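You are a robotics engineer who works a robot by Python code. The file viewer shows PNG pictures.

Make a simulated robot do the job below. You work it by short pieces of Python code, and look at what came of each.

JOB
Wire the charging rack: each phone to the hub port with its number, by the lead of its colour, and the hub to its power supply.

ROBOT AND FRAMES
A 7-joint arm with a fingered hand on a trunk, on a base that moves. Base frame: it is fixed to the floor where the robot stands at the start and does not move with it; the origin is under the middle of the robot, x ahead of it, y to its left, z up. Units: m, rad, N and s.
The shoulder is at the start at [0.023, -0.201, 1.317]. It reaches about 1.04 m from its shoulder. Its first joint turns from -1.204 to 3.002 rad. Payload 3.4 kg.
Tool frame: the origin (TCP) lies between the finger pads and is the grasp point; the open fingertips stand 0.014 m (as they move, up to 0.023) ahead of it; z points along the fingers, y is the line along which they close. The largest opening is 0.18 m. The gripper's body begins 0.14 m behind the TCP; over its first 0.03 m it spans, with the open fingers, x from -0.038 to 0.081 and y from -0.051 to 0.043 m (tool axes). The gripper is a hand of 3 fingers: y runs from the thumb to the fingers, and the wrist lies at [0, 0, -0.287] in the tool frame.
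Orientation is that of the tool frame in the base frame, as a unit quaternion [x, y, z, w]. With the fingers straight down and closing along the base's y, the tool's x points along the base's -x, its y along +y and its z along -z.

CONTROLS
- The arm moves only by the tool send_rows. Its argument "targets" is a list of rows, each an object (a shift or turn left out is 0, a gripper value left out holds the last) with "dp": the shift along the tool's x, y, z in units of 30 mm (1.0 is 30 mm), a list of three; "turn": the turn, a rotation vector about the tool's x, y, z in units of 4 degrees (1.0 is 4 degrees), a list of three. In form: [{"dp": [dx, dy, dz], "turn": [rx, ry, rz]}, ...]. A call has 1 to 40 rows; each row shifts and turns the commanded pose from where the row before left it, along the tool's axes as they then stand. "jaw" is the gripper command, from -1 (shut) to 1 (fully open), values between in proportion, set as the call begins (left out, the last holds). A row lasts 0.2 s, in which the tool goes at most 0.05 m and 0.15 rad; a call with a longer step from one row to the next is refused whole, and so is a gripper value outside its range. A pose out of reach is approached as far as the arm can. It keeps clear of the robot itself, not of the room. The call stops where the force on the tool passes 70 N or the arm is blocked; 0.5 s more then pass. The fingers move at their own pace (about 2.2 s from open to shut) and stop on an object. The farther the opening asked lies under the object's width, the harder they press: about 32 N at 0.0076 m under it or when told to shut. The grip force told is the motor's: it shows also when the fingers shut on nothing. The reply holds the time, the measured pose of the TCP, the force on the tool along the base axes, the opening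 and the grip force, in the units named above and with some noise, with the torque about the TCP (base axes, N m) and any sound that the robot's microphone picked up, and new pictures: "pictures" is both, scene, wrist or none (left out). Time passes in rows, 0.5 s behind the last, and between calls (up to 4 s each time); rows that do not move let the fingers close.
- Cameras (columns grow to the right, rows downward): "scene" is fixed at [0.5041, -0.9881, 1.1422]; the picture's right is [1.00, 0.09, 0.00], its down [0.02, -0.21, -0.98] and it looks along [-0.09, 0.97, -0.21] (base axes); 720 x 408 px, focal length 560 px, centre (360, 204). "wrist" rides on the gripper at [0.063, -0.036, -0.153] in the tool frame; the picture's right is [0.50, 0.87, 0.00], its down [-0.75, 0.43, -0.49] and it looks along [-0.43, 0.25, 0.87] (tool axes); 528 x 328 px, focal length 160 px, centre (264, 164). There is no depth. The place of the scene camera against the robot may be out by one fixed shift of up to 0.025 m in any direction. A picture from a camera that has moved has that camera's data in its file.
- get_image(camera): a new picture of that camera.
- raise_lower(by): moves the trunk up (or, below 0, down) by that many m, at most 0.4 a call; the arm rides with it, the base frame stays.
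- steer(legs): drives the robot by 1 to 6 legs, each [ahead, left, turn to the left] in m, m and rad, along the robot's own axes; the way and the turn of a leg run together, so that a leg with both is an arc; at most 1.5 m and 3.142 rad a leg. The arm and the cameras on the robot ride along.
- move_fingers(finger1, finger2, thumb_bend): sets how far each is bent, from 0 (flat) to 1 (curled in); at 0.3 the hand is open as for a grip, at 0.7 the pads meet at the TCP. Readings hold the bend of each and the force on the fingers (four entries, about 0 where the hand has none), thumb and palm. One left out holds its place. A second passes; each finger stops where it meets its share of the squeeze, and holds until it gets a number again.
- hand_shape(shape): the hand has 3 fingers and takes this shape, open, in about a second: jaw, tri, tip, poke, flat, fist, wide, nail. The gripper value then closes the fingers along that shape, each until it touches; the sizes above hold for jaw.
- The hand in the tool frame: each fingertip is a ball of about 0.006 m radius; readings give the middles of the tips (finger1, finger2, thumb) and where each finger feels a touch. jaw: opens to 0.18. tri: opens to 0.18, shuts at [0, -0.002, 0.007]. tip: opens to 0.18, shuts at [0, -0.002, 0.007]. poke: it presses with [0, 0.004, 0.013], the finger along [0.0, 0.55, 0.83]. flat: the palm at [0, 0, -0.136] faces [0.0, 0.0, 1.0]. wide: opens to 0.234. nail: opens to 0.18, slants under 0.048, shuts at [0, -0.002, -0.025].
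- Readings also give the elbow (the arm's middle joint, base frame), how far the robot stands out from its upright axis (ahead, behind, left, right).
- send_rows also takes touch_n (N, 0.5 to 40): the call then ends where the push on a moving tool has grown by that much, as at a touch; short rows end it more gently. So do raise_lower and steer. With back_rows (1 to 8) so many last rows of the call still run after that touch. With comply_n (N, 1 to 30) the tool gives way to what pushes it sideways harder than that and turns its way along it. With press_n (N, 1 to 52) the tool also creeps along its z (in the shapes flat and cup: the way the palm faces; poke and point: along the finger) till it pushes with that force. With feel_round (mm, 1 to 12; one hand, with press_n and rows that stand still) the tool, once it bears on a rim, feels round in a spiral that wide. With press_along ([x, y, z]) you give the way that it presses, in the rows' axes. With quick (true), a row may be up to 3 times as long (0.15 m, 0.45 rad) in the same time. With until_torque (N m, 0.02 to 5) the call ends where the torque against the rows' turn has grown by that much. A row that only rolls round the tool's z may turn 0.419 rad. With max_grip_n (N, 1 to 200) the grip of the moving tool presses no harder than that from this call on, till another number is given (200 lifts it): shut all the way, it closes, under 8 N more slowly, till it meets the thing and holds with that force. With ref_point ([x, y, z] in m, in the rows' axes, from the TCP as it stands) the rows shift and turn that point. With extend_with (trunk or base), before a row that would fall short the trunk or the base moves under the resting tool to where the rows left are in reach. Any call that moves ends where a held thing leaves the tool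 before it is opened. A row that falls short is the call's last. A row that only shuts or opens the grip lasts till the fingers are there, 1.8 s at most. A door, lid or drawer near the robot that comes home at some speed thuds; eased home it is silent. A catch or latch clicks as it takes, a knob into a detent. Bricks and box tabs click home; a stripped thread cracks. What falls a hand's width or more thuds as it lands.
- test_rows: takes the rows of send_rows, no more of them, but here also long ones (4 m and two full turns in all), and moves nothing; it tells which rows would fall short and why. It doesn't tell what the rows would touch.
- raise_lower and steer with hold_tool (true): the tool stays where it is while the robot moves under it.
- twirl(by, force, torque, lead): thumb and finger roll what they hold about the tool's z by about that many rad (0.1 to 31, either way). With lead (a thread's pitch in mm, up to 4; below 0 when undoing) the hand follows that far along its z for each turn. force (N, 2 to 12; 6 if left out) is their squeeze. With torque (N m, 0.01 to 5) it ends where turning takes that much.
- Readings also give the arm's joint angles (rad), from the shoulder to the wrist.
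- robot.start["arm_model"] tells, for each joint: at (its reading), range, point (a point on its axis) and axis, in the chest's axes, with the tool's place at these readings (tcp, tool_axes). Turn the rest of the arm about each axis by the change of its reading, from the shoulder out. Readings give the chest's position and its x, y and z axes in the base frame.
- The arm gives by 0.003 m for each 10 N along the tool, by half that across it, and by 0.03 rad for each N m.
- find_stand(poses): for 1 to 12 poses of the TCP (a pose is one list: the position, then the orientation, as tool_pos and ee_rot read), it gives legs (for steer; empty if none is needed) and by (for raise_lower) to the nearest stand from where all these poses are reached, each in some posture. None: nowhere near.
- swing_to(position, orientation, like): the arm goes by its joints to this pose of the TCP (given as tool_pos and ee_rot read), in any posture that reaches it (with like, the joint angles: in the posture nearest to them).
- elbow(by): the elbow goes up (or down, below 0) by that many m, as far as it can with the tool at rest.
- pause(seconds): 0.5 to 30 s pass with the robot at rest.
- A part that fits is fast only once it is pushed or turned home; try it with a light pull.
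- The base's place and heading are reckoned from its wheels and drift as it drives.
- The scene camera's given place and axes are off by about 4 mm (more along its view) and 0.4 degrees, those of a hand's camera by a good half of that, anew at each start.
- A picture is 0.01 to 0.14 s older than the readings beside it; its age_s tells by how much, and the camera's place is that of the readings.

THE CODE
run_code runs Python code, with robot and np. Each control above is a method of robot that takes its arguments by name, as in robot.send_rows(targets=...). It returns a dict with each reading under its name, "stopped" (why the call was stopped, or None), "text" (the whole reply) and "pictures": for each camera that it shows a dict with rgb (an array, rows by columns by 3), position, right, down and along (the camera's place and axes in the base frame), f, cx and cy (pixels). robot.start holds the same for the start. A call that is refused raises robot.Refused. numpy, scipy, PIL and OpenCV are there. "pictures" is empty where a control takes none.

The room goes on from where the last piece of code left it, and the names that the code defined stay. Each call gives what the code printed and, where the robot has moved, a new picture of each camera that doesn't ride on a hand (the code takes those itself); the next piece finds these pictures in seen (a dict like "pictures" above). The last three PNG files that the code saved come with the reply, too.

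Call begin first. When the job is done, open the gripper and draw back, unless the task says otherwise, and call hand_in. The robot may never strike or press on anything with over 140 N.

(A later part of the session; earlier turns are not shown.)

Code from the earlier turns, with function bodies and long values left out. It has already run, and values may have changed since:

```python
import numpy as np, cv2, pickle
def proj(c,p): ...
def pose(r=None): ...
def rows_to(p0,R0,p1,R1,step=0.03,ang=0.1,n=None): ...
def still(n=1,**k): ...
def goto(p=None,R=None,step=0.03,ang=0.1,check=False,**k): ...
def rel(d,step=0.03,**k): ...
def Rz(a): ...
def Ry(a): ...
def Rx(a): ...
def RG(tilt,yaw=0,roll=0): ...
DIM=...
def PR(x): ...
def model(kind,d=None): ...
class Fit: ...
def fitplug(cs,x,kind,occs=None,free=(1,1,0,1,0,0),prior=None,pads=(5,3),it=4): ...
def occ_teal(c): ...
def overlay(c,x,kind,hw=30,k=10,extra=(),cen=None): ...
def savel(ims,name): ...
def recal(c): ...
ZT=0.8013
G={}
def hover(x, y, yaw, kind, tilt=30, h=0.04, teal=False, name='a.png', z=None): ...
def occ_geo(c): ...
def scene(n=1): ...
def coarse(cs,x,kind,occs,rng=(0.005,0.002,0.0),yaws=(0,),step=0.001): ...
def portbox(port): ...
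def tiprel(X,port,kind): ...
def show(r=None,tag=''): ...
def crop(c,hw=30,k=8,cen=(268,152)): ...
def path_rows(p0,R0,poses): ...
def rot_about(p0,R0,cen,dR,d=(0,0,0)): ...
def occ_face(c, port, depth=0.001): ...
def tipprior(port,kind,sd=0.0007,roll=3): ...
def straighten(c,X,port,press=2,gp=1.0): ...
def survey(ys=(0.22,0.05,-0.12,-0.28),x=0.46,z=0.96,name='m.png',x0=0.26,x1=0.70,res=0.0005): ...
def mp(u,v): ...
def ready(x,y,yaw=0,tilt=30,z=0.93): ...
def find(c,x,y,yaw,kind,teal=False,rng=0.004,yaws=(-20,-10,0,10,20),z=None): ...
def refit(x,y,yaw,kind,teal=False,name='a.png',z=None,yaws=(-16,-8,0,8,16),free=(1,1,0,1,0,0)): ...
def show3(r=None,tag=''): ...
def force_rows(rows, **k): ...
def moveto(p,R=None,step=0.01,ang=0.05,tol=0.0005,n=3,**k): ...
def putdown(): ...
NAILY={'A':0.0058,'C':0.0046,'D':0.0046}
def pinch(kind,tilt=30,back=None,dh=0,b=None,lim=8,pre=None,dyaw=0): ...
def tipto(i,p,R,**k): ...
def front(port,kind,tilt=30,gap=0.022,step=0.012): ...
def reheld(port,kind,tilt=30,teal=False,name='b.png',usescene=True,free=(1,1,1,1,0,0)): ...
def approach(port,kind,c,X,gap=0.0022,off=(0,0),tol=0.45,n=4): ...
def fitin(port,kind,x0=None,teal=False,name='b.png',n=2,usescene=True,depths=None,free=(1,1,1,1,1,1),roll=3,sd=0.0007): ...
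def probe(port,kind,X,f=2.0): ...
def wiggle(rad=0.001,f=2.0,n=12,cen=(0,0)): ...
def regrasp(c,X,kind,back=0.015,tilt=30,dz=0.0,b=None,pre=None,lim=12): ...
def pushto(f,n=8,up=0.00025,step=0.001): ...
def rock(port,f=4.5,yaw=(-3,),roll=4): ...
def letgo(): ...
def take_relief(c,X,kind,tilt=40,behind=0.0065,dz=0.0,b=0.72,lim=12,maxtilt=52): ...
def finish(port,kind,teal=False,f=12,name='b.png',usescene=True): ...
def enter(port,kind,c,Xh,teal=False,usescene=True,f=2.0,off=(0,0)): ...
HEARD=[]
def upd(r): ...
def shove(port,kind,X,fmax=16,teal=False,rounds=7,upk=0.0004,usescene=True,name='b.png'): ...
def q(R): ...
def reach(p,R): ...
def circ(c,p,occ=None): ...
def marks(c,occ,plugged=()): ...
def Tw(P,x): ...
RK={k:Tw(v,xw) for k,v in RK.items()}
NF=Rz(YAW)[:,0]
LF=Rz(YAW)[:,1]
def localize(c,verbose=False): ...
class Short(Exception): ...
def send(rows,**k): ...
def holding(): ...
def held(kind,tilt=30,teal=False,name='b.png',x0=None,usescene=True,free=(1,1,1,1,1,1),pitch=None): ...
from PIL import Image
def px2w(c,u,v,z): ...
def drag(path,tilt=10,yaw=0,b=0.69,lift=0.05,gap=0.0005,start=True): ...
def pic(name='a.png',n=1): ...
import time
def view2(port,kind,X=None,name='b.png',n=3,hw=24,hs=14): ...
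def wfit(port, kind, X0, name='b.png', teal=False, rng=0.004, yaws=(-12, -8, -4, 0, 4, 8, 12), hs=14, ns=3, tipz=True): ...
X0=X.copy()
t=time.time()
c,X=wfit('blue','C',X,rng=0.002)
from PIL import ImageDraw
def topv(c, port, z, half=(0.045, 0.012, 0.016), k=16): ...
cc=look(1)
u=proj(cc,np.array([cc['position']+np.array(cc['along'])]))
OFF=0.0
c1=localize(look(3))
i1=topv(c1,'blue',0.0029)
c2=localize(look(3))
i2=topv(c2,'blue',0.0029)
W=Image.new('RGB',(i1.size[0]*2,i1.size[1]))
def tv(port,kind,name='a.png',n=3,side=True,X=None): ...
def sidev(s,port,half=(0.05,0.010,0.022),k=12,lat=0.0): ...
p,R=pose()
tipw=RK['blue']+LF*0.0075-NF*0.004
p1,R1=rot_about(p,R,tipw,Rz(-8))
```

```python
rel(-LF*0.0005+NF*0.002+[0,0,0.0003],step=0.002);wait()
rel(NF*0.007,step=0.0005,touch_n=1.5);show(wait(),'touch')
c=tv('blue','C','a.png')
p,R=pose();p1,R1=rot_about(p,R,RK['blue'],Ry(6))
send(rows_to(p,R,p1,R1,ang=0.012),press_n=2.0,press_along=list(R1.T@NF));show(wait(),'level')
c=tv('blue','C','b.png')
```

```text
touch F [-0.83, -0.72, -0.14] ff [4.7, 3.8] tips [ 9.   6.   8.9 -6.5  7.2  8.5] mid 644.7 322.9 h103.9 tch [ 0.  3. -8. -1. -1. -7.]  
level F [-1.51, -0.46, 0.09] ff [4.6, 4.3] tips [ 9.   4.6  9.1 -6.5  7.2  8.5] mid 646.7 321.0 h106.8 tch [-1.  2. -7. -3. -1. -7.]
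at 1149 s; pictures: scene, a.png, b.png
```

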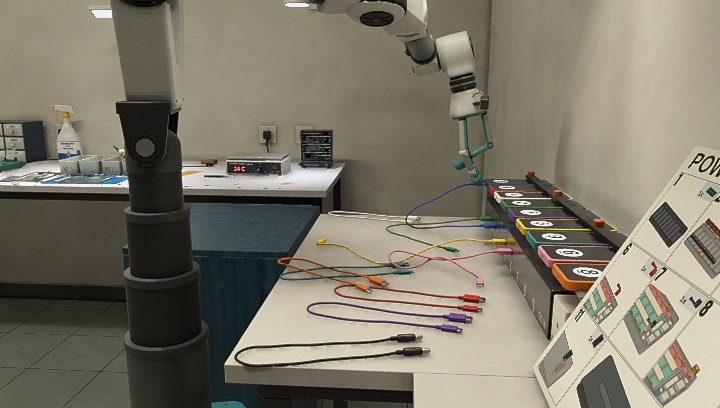

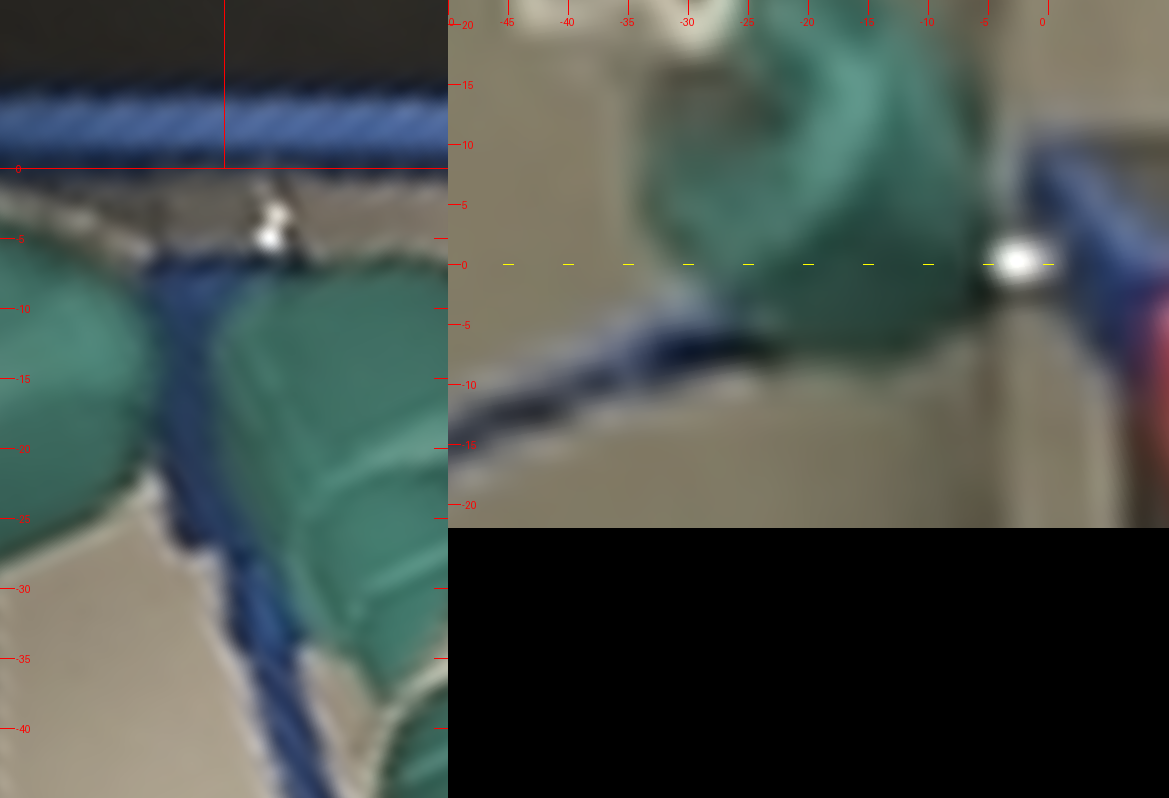

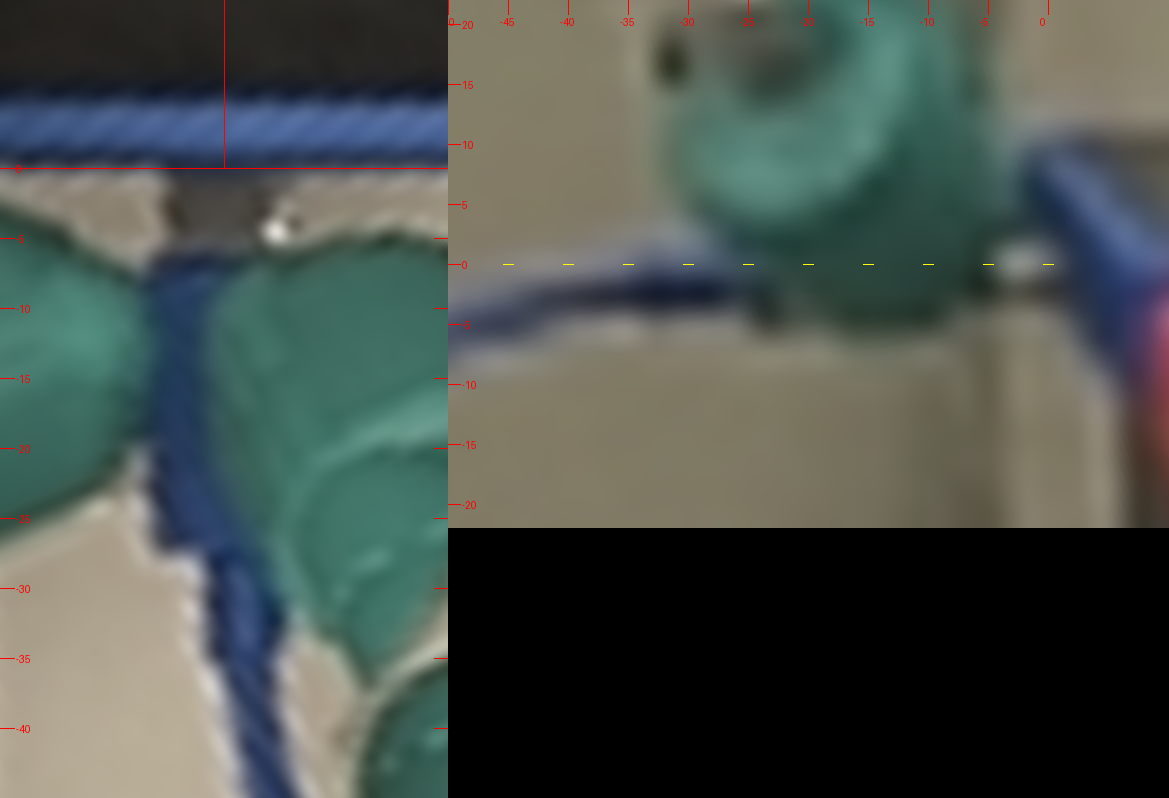

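```python
p0,R0=pose();cen=RK['blue']
def sweep(seq,f,cen):
    p0,R0=pose()
    r=send(path_rows(p0,R0,[rot_about(p0,R0,cen,Rz(a)@Ry(pt)@Rx(b)) for a,pt,b in seq]),press_n=f,press_along=list(R0.T@NF));show(wait(),'sweep')
sweep([(0,0,b) for b in (1.5,3,4.5,6,7.5,9,9)],2.0,cen)
c=tv('blue','C','a.png')
sweep([(0,0,-b) for b in (2,4,6,8,10,12,14,16,16)],2.0,cen)
c=tv('blue','C','b.png')
```

```text
sweep F [-1.11, -0.55, 0.04] ff [4.4, 3.8] tips [ 9.   4.6  9.1 -7.3  8.1  8.4] mid 648.1 321.3 h105.6 tch [-1.  3. -8. -1. -0. -7.]  
!! stopped in row 4: the held thing left the tool; the commanded pose is now the measured one
sweep F [0.21, -0.06, 0.44] ff [0.0, 0.1] tips [ 5.1  4.7  8.1 -3.8  6.4  6.7] mid 649.3 322.0 h107.7 tch [nan nan nan nan nan nan]
at 1153 s; pictures: scene, a.png, b.png
```

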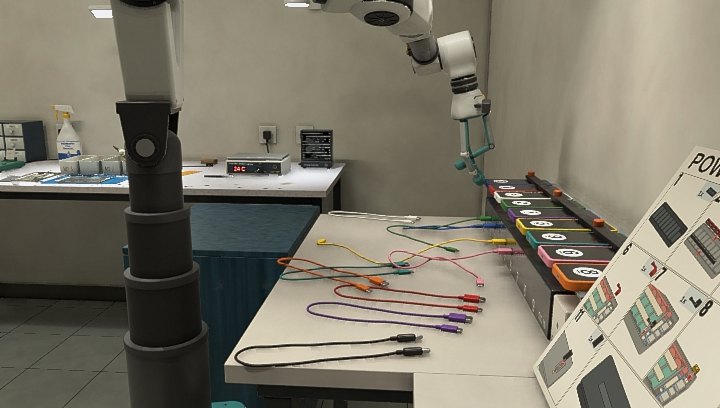

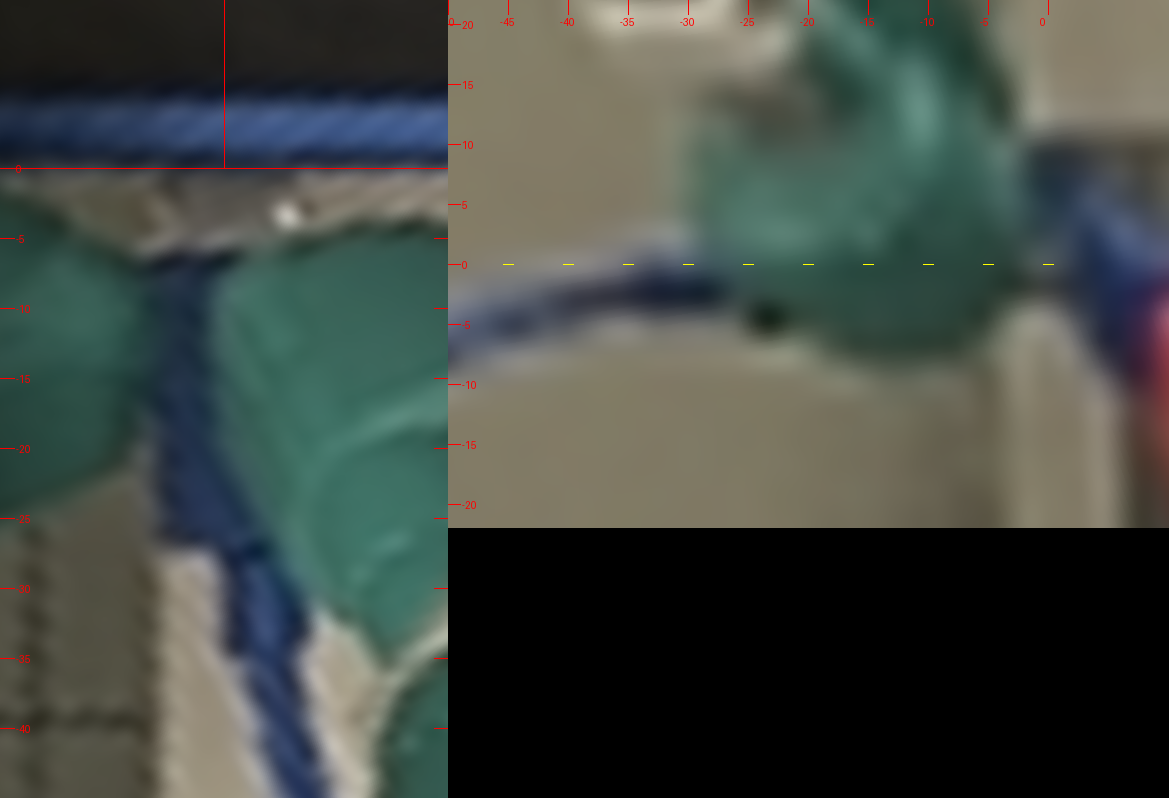

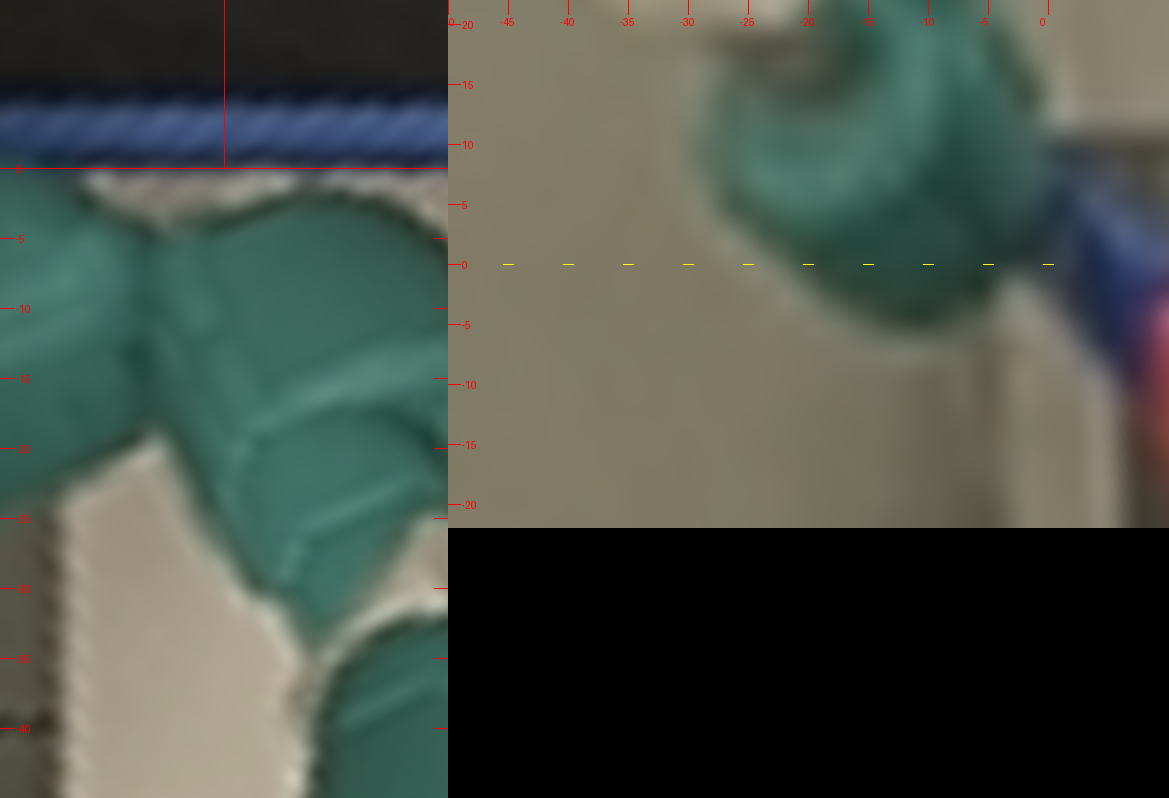

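```python
rel([-0.03,0,0.02],step=0.01);fing(0.6);rel([-0.06,0,0.02],step=0.02)
print(HEARD[-3:])
survey(ys=(0.26,0.08))
```

```text
['out of reach, approached as far as the arm can: row 1 (row 1: joint 2 at its end (1 is at the shoulder); short by 0.004 m and 0.0 rad)', 'out of reach, approached as far as the arm can: row 10 (row 10: joint 3, 4 at its end (1 is at the shoulder); short by 0.011 m and 0.0 rad)', 'heard: snap']
at 1167 s; pictures: scene, m.png
```

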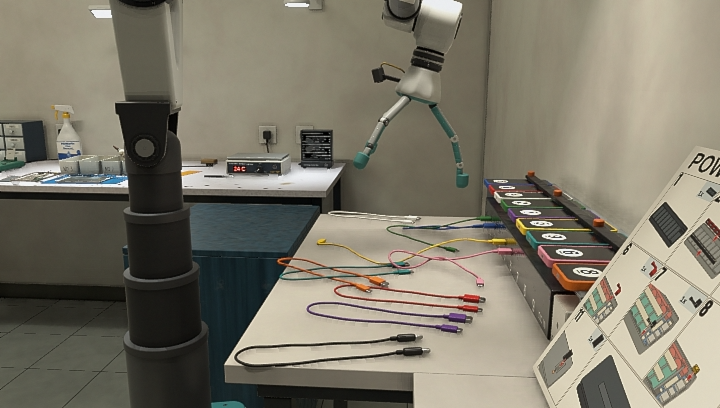

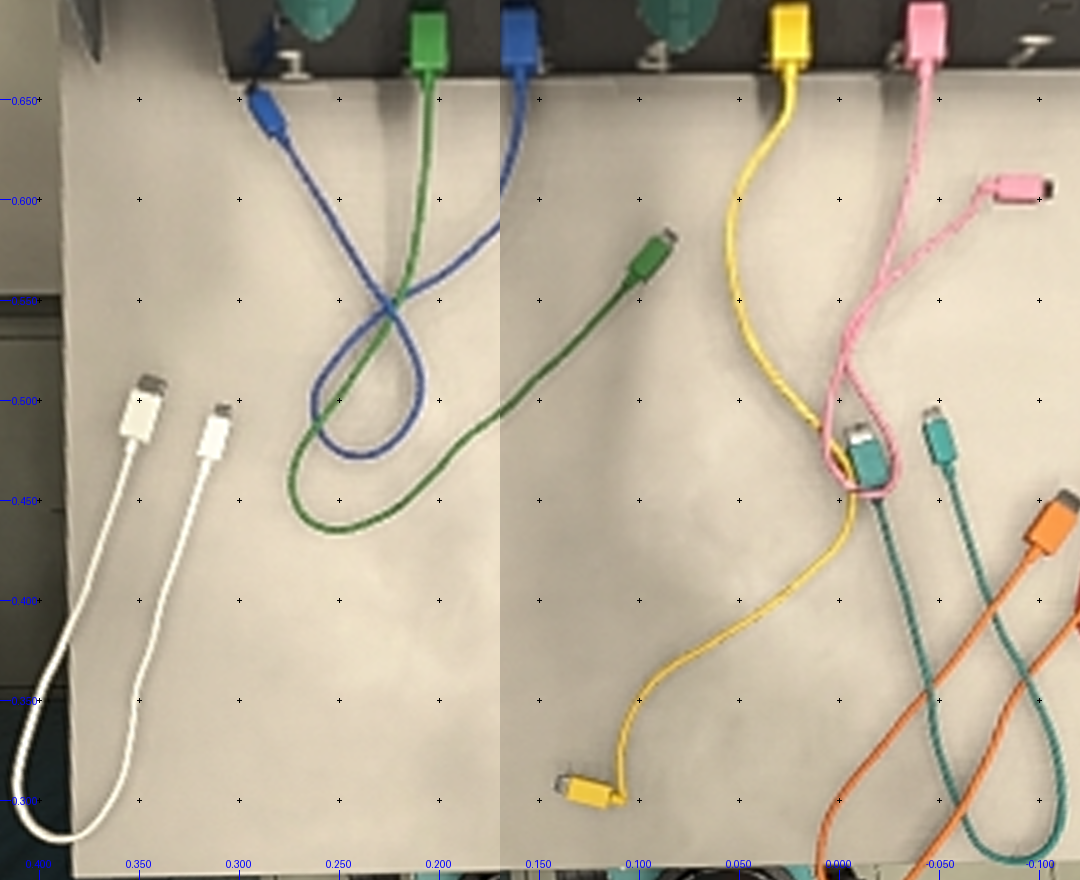

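```python
ready(0.58,0.26,25,30,z=0.9)
goto(np.array([0.60,0.265,0.875]),RG(45,25),step=0.015);still(1)
c=pic('a.png',2);s=scene(3)
Image.fromarray(np.clip(s['rgb'][195:265,400:520]*1.2,0,255).astype(np.uint8)).resize((1200,700),Image.BICUBIC).save('b.png')
```

```text
at 1179 s; pictures: scene, a.png, b.png
```

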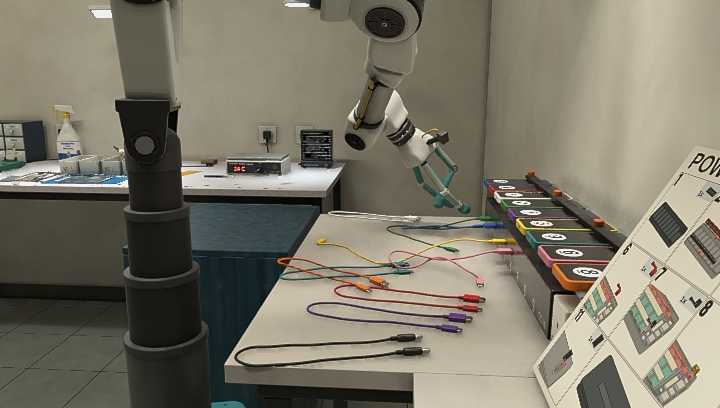

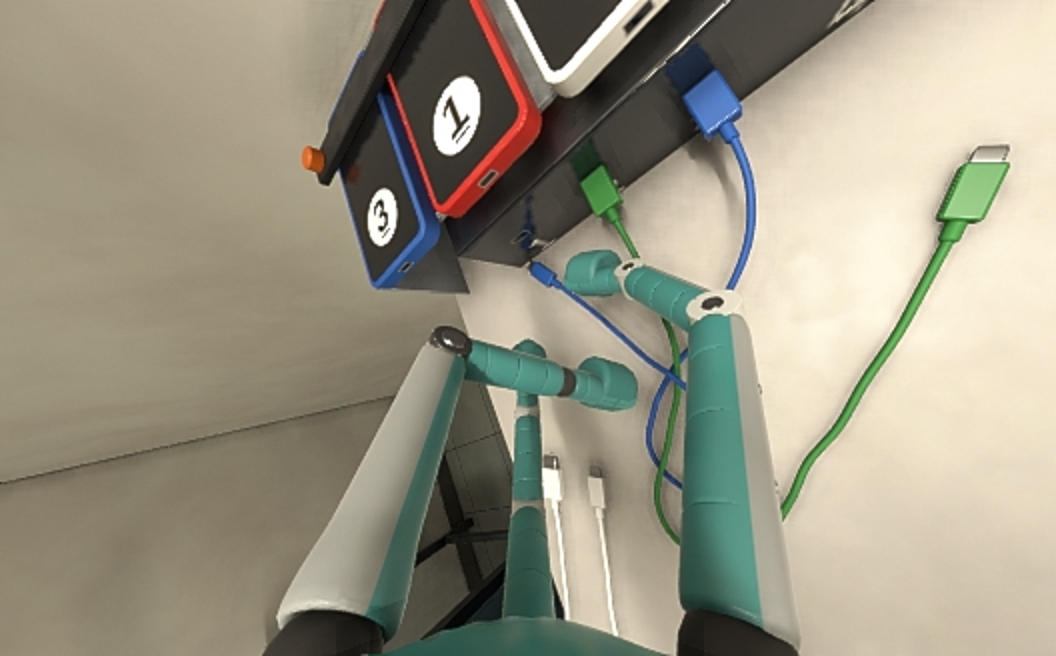

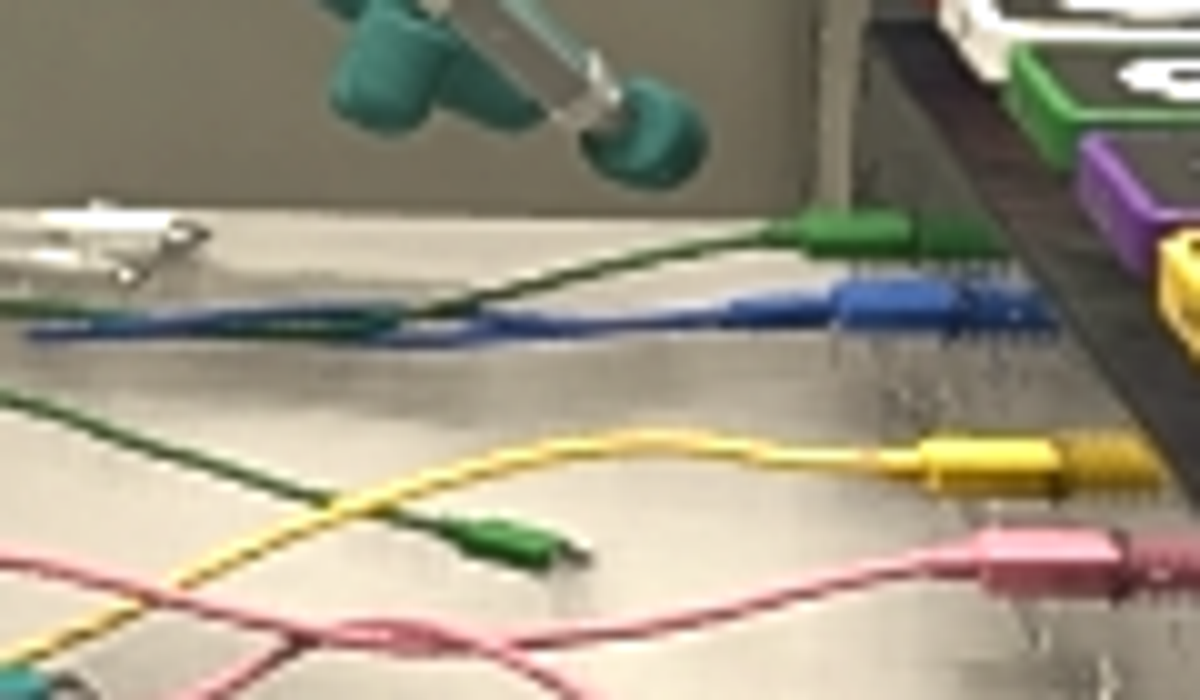

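```python
goto(np.array([0.60,0.16,0.92]),RG(45,0),step=0.02);
goto(np.array([0.625,0.13,0.895]),RG(72,0),step=0.015,ang=0.06);still(1)
c=localize(look(3));s=scene(3)
def frontv(c,y0,y1,z0=0.80,z1=0.93,k=6,dx=0.0):
    a=np.arange(y1,y0,-0.001/k);b=np.arange(z1,z0,-0.001/k);B,A=np.meshgrid(b,a,indexing='ij')
    P=RK['p5']+(A[...,None]-RK['p5'][1])*LF+NF*dx;P[...,2]=B
    uv=proj(c,P.reshape(-1,3)).reshape(A.shape+(2,)).astype(np.float32)
    im=Image.fromarray(np.clip(cv2.remap(c['rgb'].astype(np.float32)*1.6,uv[...,0],uv[...,1],cv2.INTER_CUBIC),0,255).astype(np.uint8));d=ImageDraw.Draw(im)
    for z in np.arange(z0,z1,0.01): y=(z1-z)*1000*k;d.line([(0,y),(25,y)],fill=(255,0,0));d.text((28,y-5),'%.3f'%z,fill=(255,0,0))
    return im
frontv(c,0.02,0.20).save('b.png');pic('a.png')
Image.fromarray(np.clip(s['rgb'][240:340,510:630]*1.5,0,255).astype(np.uint8)).resize((1200,1000),Image.BICUBIC).save('m.png')
print({k:v.round(4) for k,v in RK.items()})
```

```text
{'p1': array([0.6599, 0.2728, 0.8409]), 'p2': array([0.6608, 0.2128, 0.8409]), 'p3': array([0.6617, 0.1528, 0.8409]), 'p4': array([0.6627, 0.0928, 0.8409]), 'p5': array([0.6636, 0.0328, 0.8409]), 'p6': array([ 0.6646, -0.0272,  0.8409]), 'p7': array([ 0.6655, -0.0872,  0.8409]), 'p8': array([ 0.6664, -0.1472,  0.8409]), 'p9': array([ 0.6674, -0.2072,  0.8409]), 'blue': array([0.6591, 0.3227, 0.899 ]), 'cblue': array([0.6946, 0.3233, 0.9051]), 'red': array([0.6604, 0.2427, 0.899 ]), 'cred': array([0.6959, 0.2433, 0.9051]), 'white': array([0.6616, 0.1627, 0.899 ]), 'cwhite': array([0.6971, 0.1633, 0.9051]), 'green': array([0.6629, 0.0827, 0.899 ]), 'cgreen': array([0.6984, 0.0833, 0.9051]), 'purple': array([0.6641, 0.0027, 0.899 ]), 'cpurple': array([0.6996, 0.0033, 0.9051]), 'yellow': array([ 0.6654, -0.0773,  0.899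 ]), 'cyellow': array([ 0.7009, -0.0767,  0.9051]), 'teal': array([ 0.6667, -0.1572,  0.899 ]), 'cteal': array([ 0.7022, -0.1567,  0.9051]), 'pink': array([ 0.6679, -0.2372,  0.899 ]), 'cpink': array([ 0.7034, -0.2367,  0.9051]), 'orange': array([ 0.6692, -0.3172,  0.899 ]), 'corange': array([ 0.7047, -0.3167,  0.9051]), 'dcin': array([ 0.6682, -0.2591,  0.8409]), 'dcout': array([ 0.6693, -0.3321,  0.8409]), 'd1': array([0.6598, 0.2727, 0.8153]), 'd2': array([0.6614, 0.2128, 0.8146]), 'd3': array([0.6621, 0.1523, 0.815 ]), 'd4': array([0.6629, 0.095 , 0.8121]), 'd5': array([0.6638, 0.0334, 0.8127]), 'd6': array([ 0.6649, -0.0268,  0.8126]), 'd7': array([ 0.6659, -0.0873,  0.8151]), 'd8': array([ 0.6668, -0.1477,  0.8136]), 'd9': array([ 0.668 , -0.2077,  0.8135]), 'purpleA': array([ 0.5455, -0.2454,  0.8065]), 'purpleC': array([ 0.5479, -0.2839,  0.8044]), 'redA': array([ 0.5838, -0.1643,  0.8058]), 'redC': array([ 0.5786, -0.2022,  0.8048]), 'pinkA': array([0.6047, 0.0833, 0.8051]), 'pinkC': array([0.6002, 0.0456, 0.8049]), 'tealC': array([ 0.478 , -0.0495,  0.805 ]), 'yellowA': array([0.5513, 0.2945, 0.8052]), 'yellowC': array([0.5293, 0.2637, 0.8039]), 'blueC': array([0.5274, 0.0211, 0.8049]), 'orangeA': array([ 0.4348, -0.1031,  0.8076])}
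at 1183 s; pictures: scene, b.png, a.png, m.png
```

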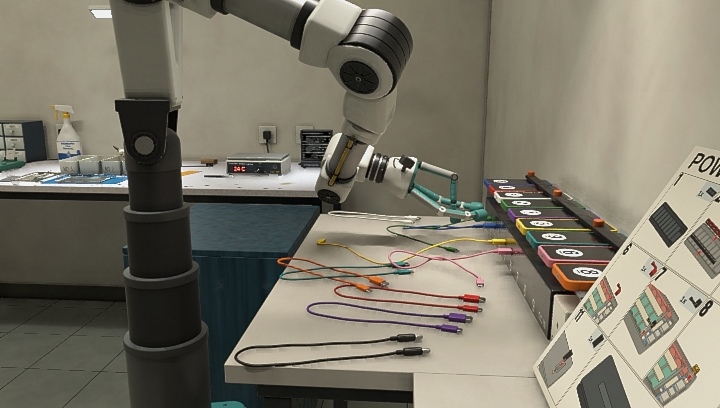

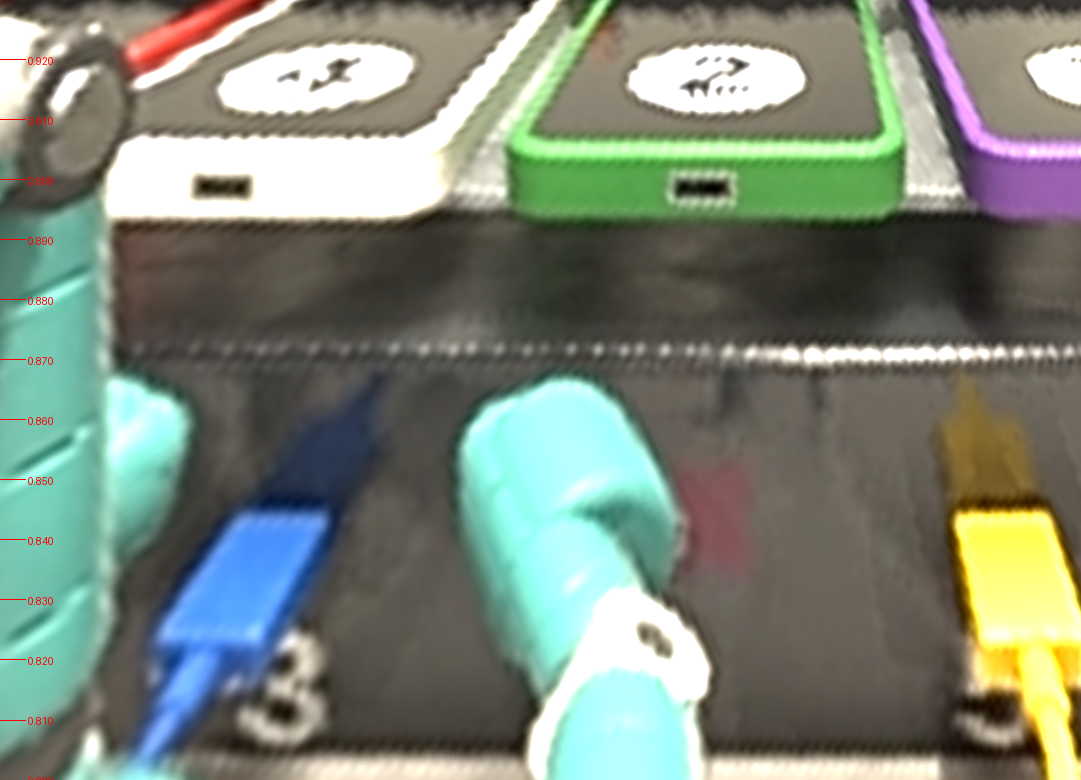

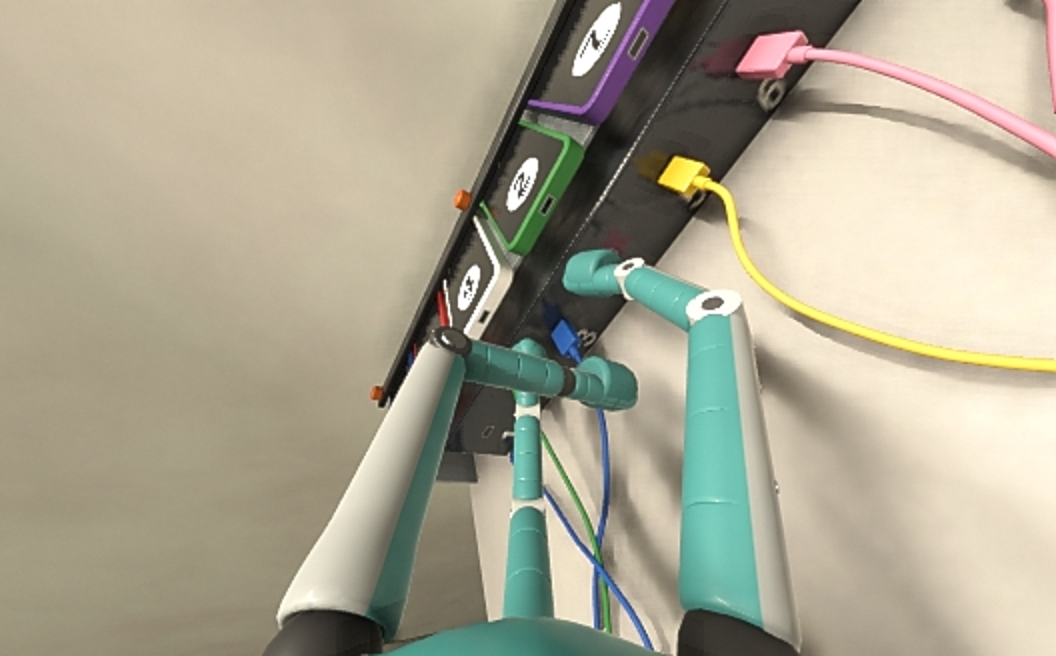

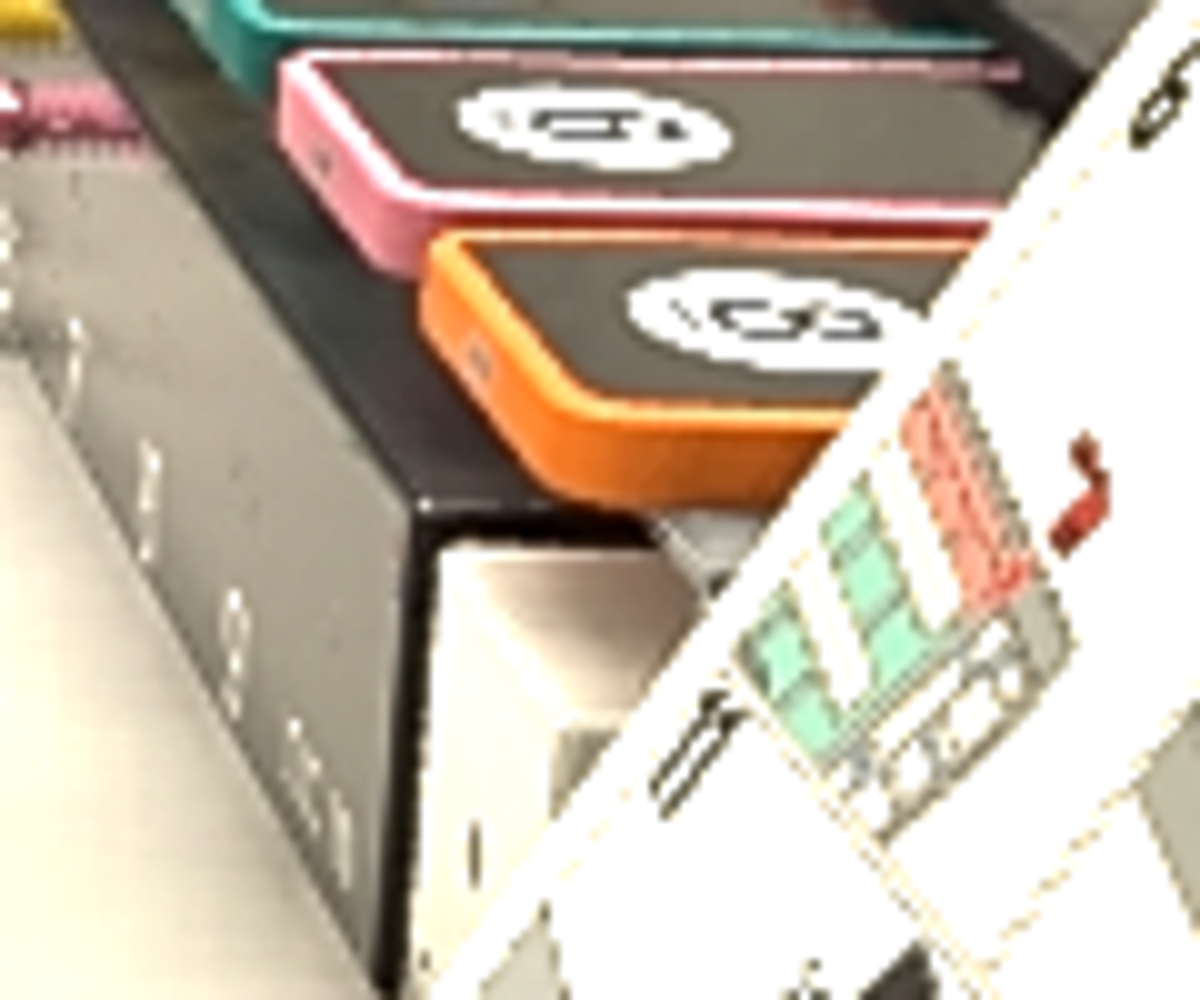

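```python
goto(np.array([0.58,0.16,0.92]),RG(40,0),step=0.02,ang=0.08)
goto(np.array([0.49,0.228,0.88]),RG(10,0),step=0.02,ang=0.08)
drag([(0.492,0.229),(0.47,0.225),(0.448,0.218)],start=False,lift=0.06)
fing(0.6)
goto(np.array([0.57,0.25,0.87]),RG(30,20),step=0.02,ang=0.08);still(1)
c=pic()
```

```text
table F [0.4, 0.03, 2.08] ff [0.5, 0.7] tips [ 8.   5.4  7.1 -7.2  5.6  6.3] mid 490.3 226.9 h6.6 tch [-2.  3. -8. -2. -2. -9.]  
!! stopped in row 3: the held thing left the tool; the commanded pose is now the measured one
STOPPED stopped in row 3: the held thing left the tool; the commanded pose is now the measured one
drag F [-0.37, -0.26, -0.36] ff [0.1, 0.0] tips [ 7.6  3.6  7.1 -7.9  4.3  6.6] mid 486.9 227.2 h7.6 tch [nan nan nan nan nan nan]  
drag F [-0.32, 0.03, -0.03] ff [0.0, 0.0] tips [ 7.6  3.6  7.1 -7.9  4.3  6.6] mid 464.1 221.0 h6.8 tch [nan nan nan nan nan nan]
at 1201 s; pictures: scene, a.png
```

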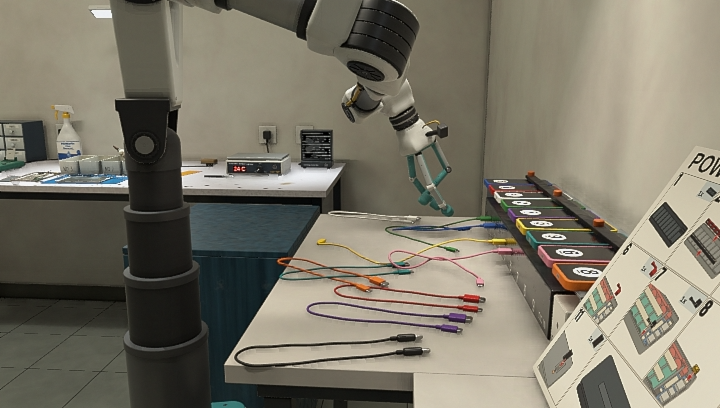

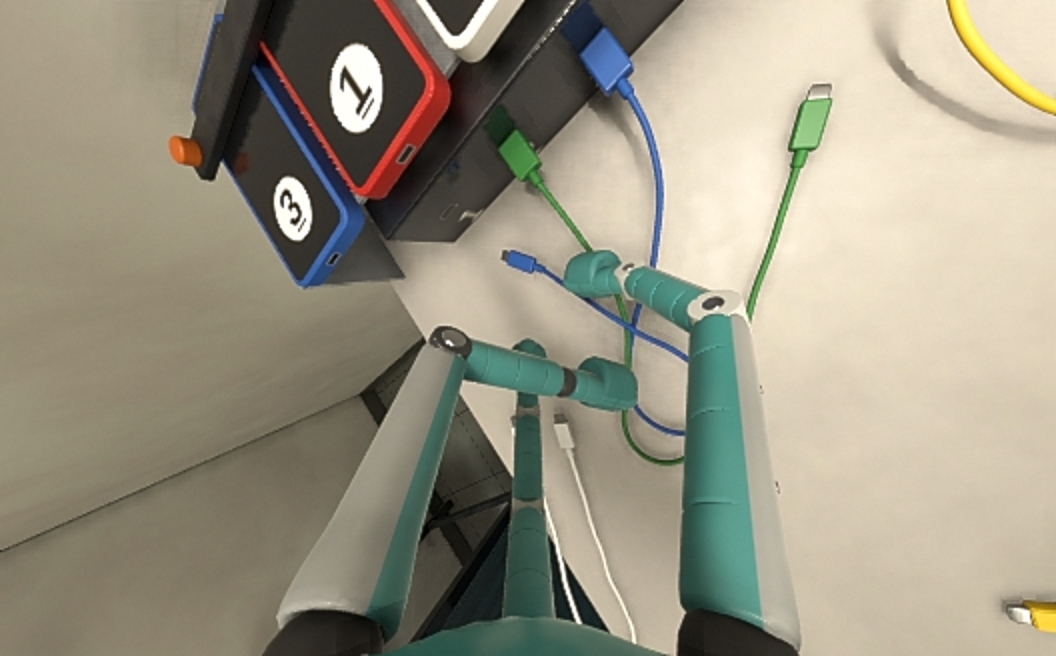

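```python
P=px2w(c,521/2,262/2,ZT+0.004);Q=px2w(c,565/2,283/2,ZT+0.006);yw=np.degrees(np.arctan2(*(P-Q)[1::-1]));print(P,yw)
X=hover(P[0],P[1],yw,'C');c1=G['c']
goto(np.array([P[0]-0.02,P[1]+0.0,0.86]),RG(30,yw-50),step=0.015,ang=0.08);still(1)
c2=localize(look(3));c1=localize(c1)
X2,rms=fitplug([c1,c2],X,'C',[occ_teal(c1),occ_teal(c2)],free=(1,1,1,1,1,1),pads=(4,3));print(X2,rms)
savel([overlay(c1,X2,'C',hw=24,k=12),overlay(c2,X2,'C',hw=24,k=12)],'b.png')
```

```text
[0.6101 0.2637 0.8053] 32.13088842229876
plug [ 0.6187  0.2695  0.8042 36.6021  0.      0.    ] rms 0.40 mid [0.6106 0.2634 0.8042] joints [1.274, 0.318, -1.848, 1.639, 0.695, -1.056, -1.806]
[ 0.6191  0.2693  0.8042 36.2258 -1.9828 -7.8584] 0.3980650852724048
at 1206 s; pictures: scene, a.png, b.png
```

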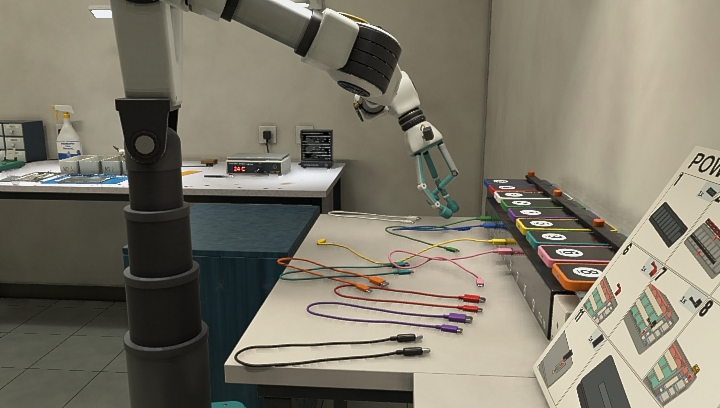

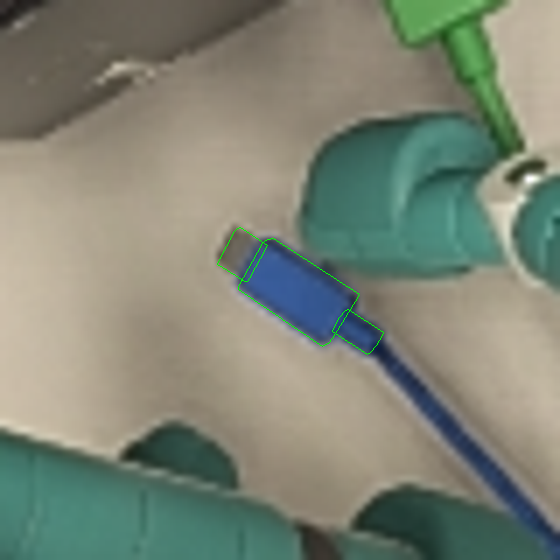

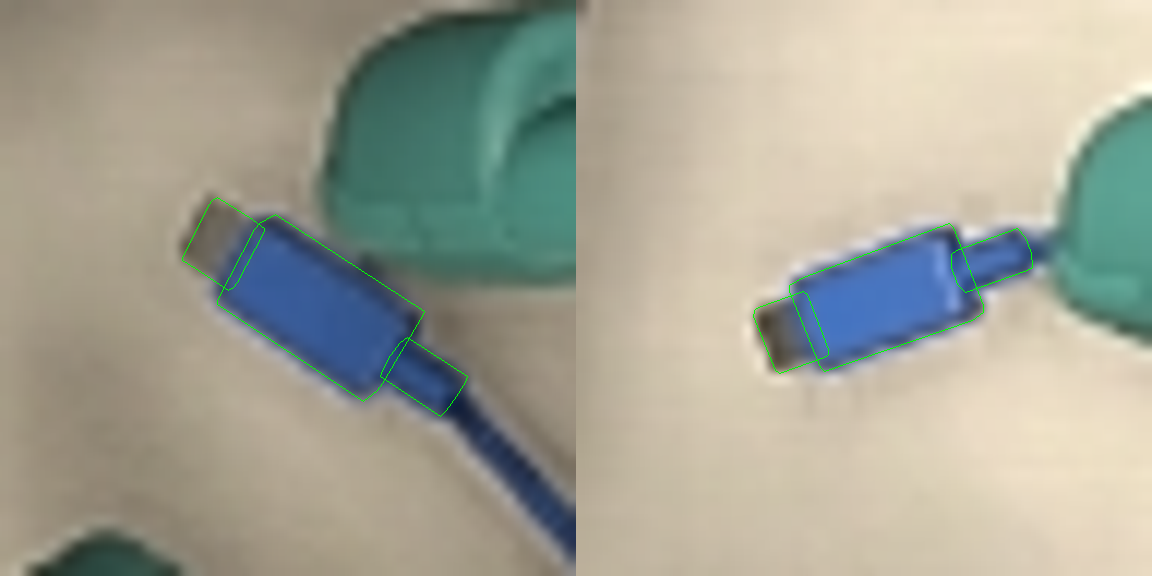

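```python
X=hover(0.6106,0.2634,36,'C')
pinch('C',lim=7,back=0.014);holding()
rel([0,0,0.012],step=0.004);show(wait())
ZL=0.871
def ledge(y): 
    p=RK['p5']+LF*(y-RK['p5'][1]);p[2]=ZL+0.0029;return p
RK['ledge']=ledge(0.275)
rel([-0.005,0,0.03],step=0.008)
R=RG(30,15);pin=np.array([0,NAILY['C'],0.0075]);d=np.array([np.cos(np.radians(15)),np.sin(np.radians(15)),0])
goto(RK['ledge']-d*0.032+[0,0,0.0085]-R@pin,R,step=0.008,ang=0.04);show(wait())
c=tv('ledge','C','b.png')
```

```text
plug [ 0.6193  0.2689  0.8042 37.2238  0.      0.    ] rms 0.41 mid [0.6113 0.2628 0.8042] joints [1.292, 0.333, -1.866, 1.648, 0.712, -1.005, -1.857]
err [ 1.7 -0.4 -0.2]
pre F [-0.23, -0.24, -0.06] ff [0.0, 0.0] tips [ 12.8   8.9   7.7 -13.6   7.8   7.8] mid 607.7 258.0 h7.5 tch [nan nan nan nan nan nan]  
closed F [0.78, 0.41, 1.1] ff [4.3, 4.5] tips [ 7.7  2.9  8.2 -7.4  3.9  8.1] mid 611.8 260.6 h10.0 tch [-0.  2. -7.  2. -0. -8.]  
 F [-0.14, 0.07, -0.25] ff [4.1, 4.7] tips [ 7.7  2.9  8.2 -8.3  5.8  8.9] mid 609.5 261.2 h21.5 tch [-1.  2. -7.  2. -2. -8.]  
 F [-0.42, -0.21, -0.15] ff [3.9, 4.3] tips [ 6.9  2.2  7.8 -6.5  7.9  8.8] mid 630.7 266.6 h80.5 tch [ 0.  2. -7.  2.  0. -7.]
at 1221 s; pictures: scene, a.png, b.png
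```

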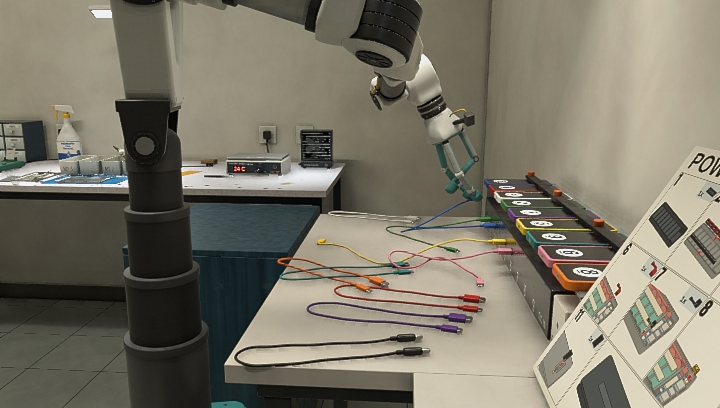

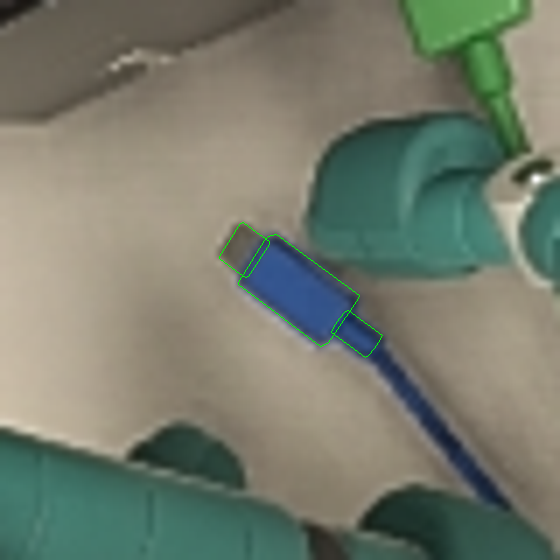

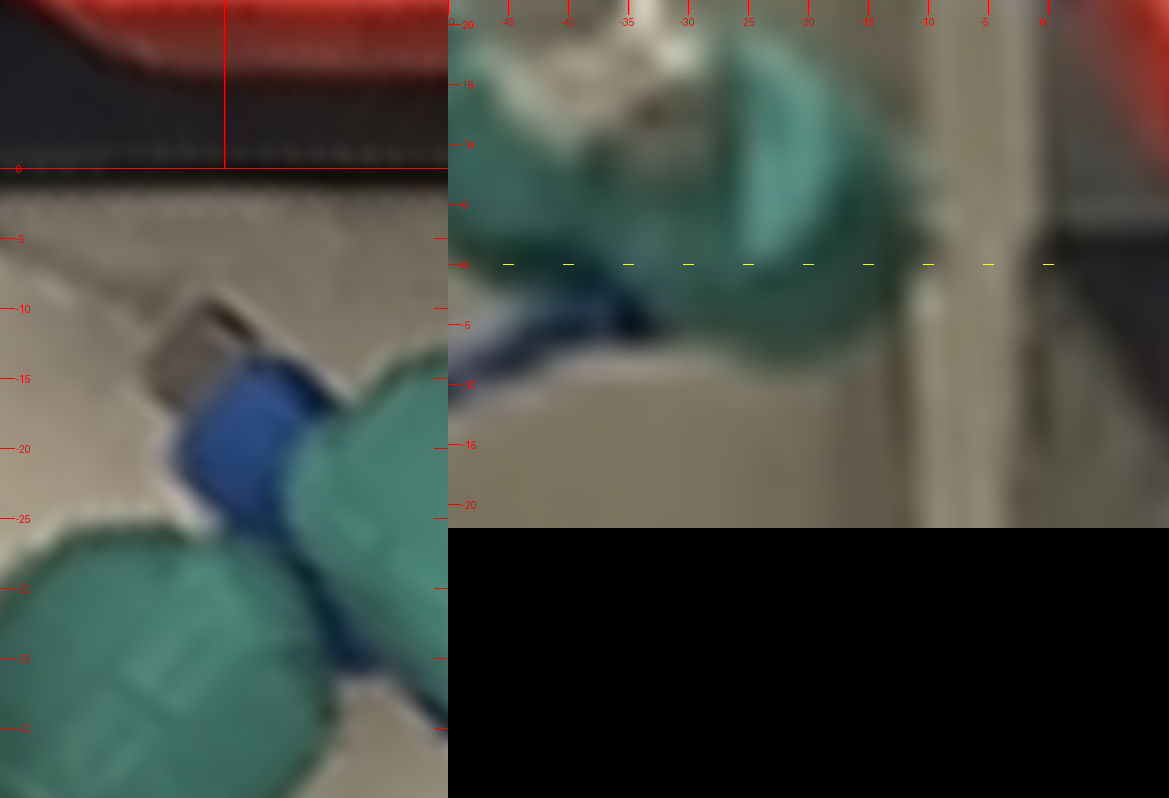

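```python
RK['ledge']=ledge(0.243)
p,R=pose();goto(p+[0,-0.028,0.004],RG(30,3),step=0.006,ang=0.03);show(wait())
c=tv('ledge','C','b.png');pic('a.png');
```

```text
F [0.36, 0.22, -0.17] ff [3.9, 4.1] tips [ 6.9  2.2  7.8 -6.5  7.9  8.8] mid 631.0 239.4 h85.0 tch [ 1.  3. -7.  1. -0. -8.]
at 1224 s; pictures: scene, b.png, a.png
```

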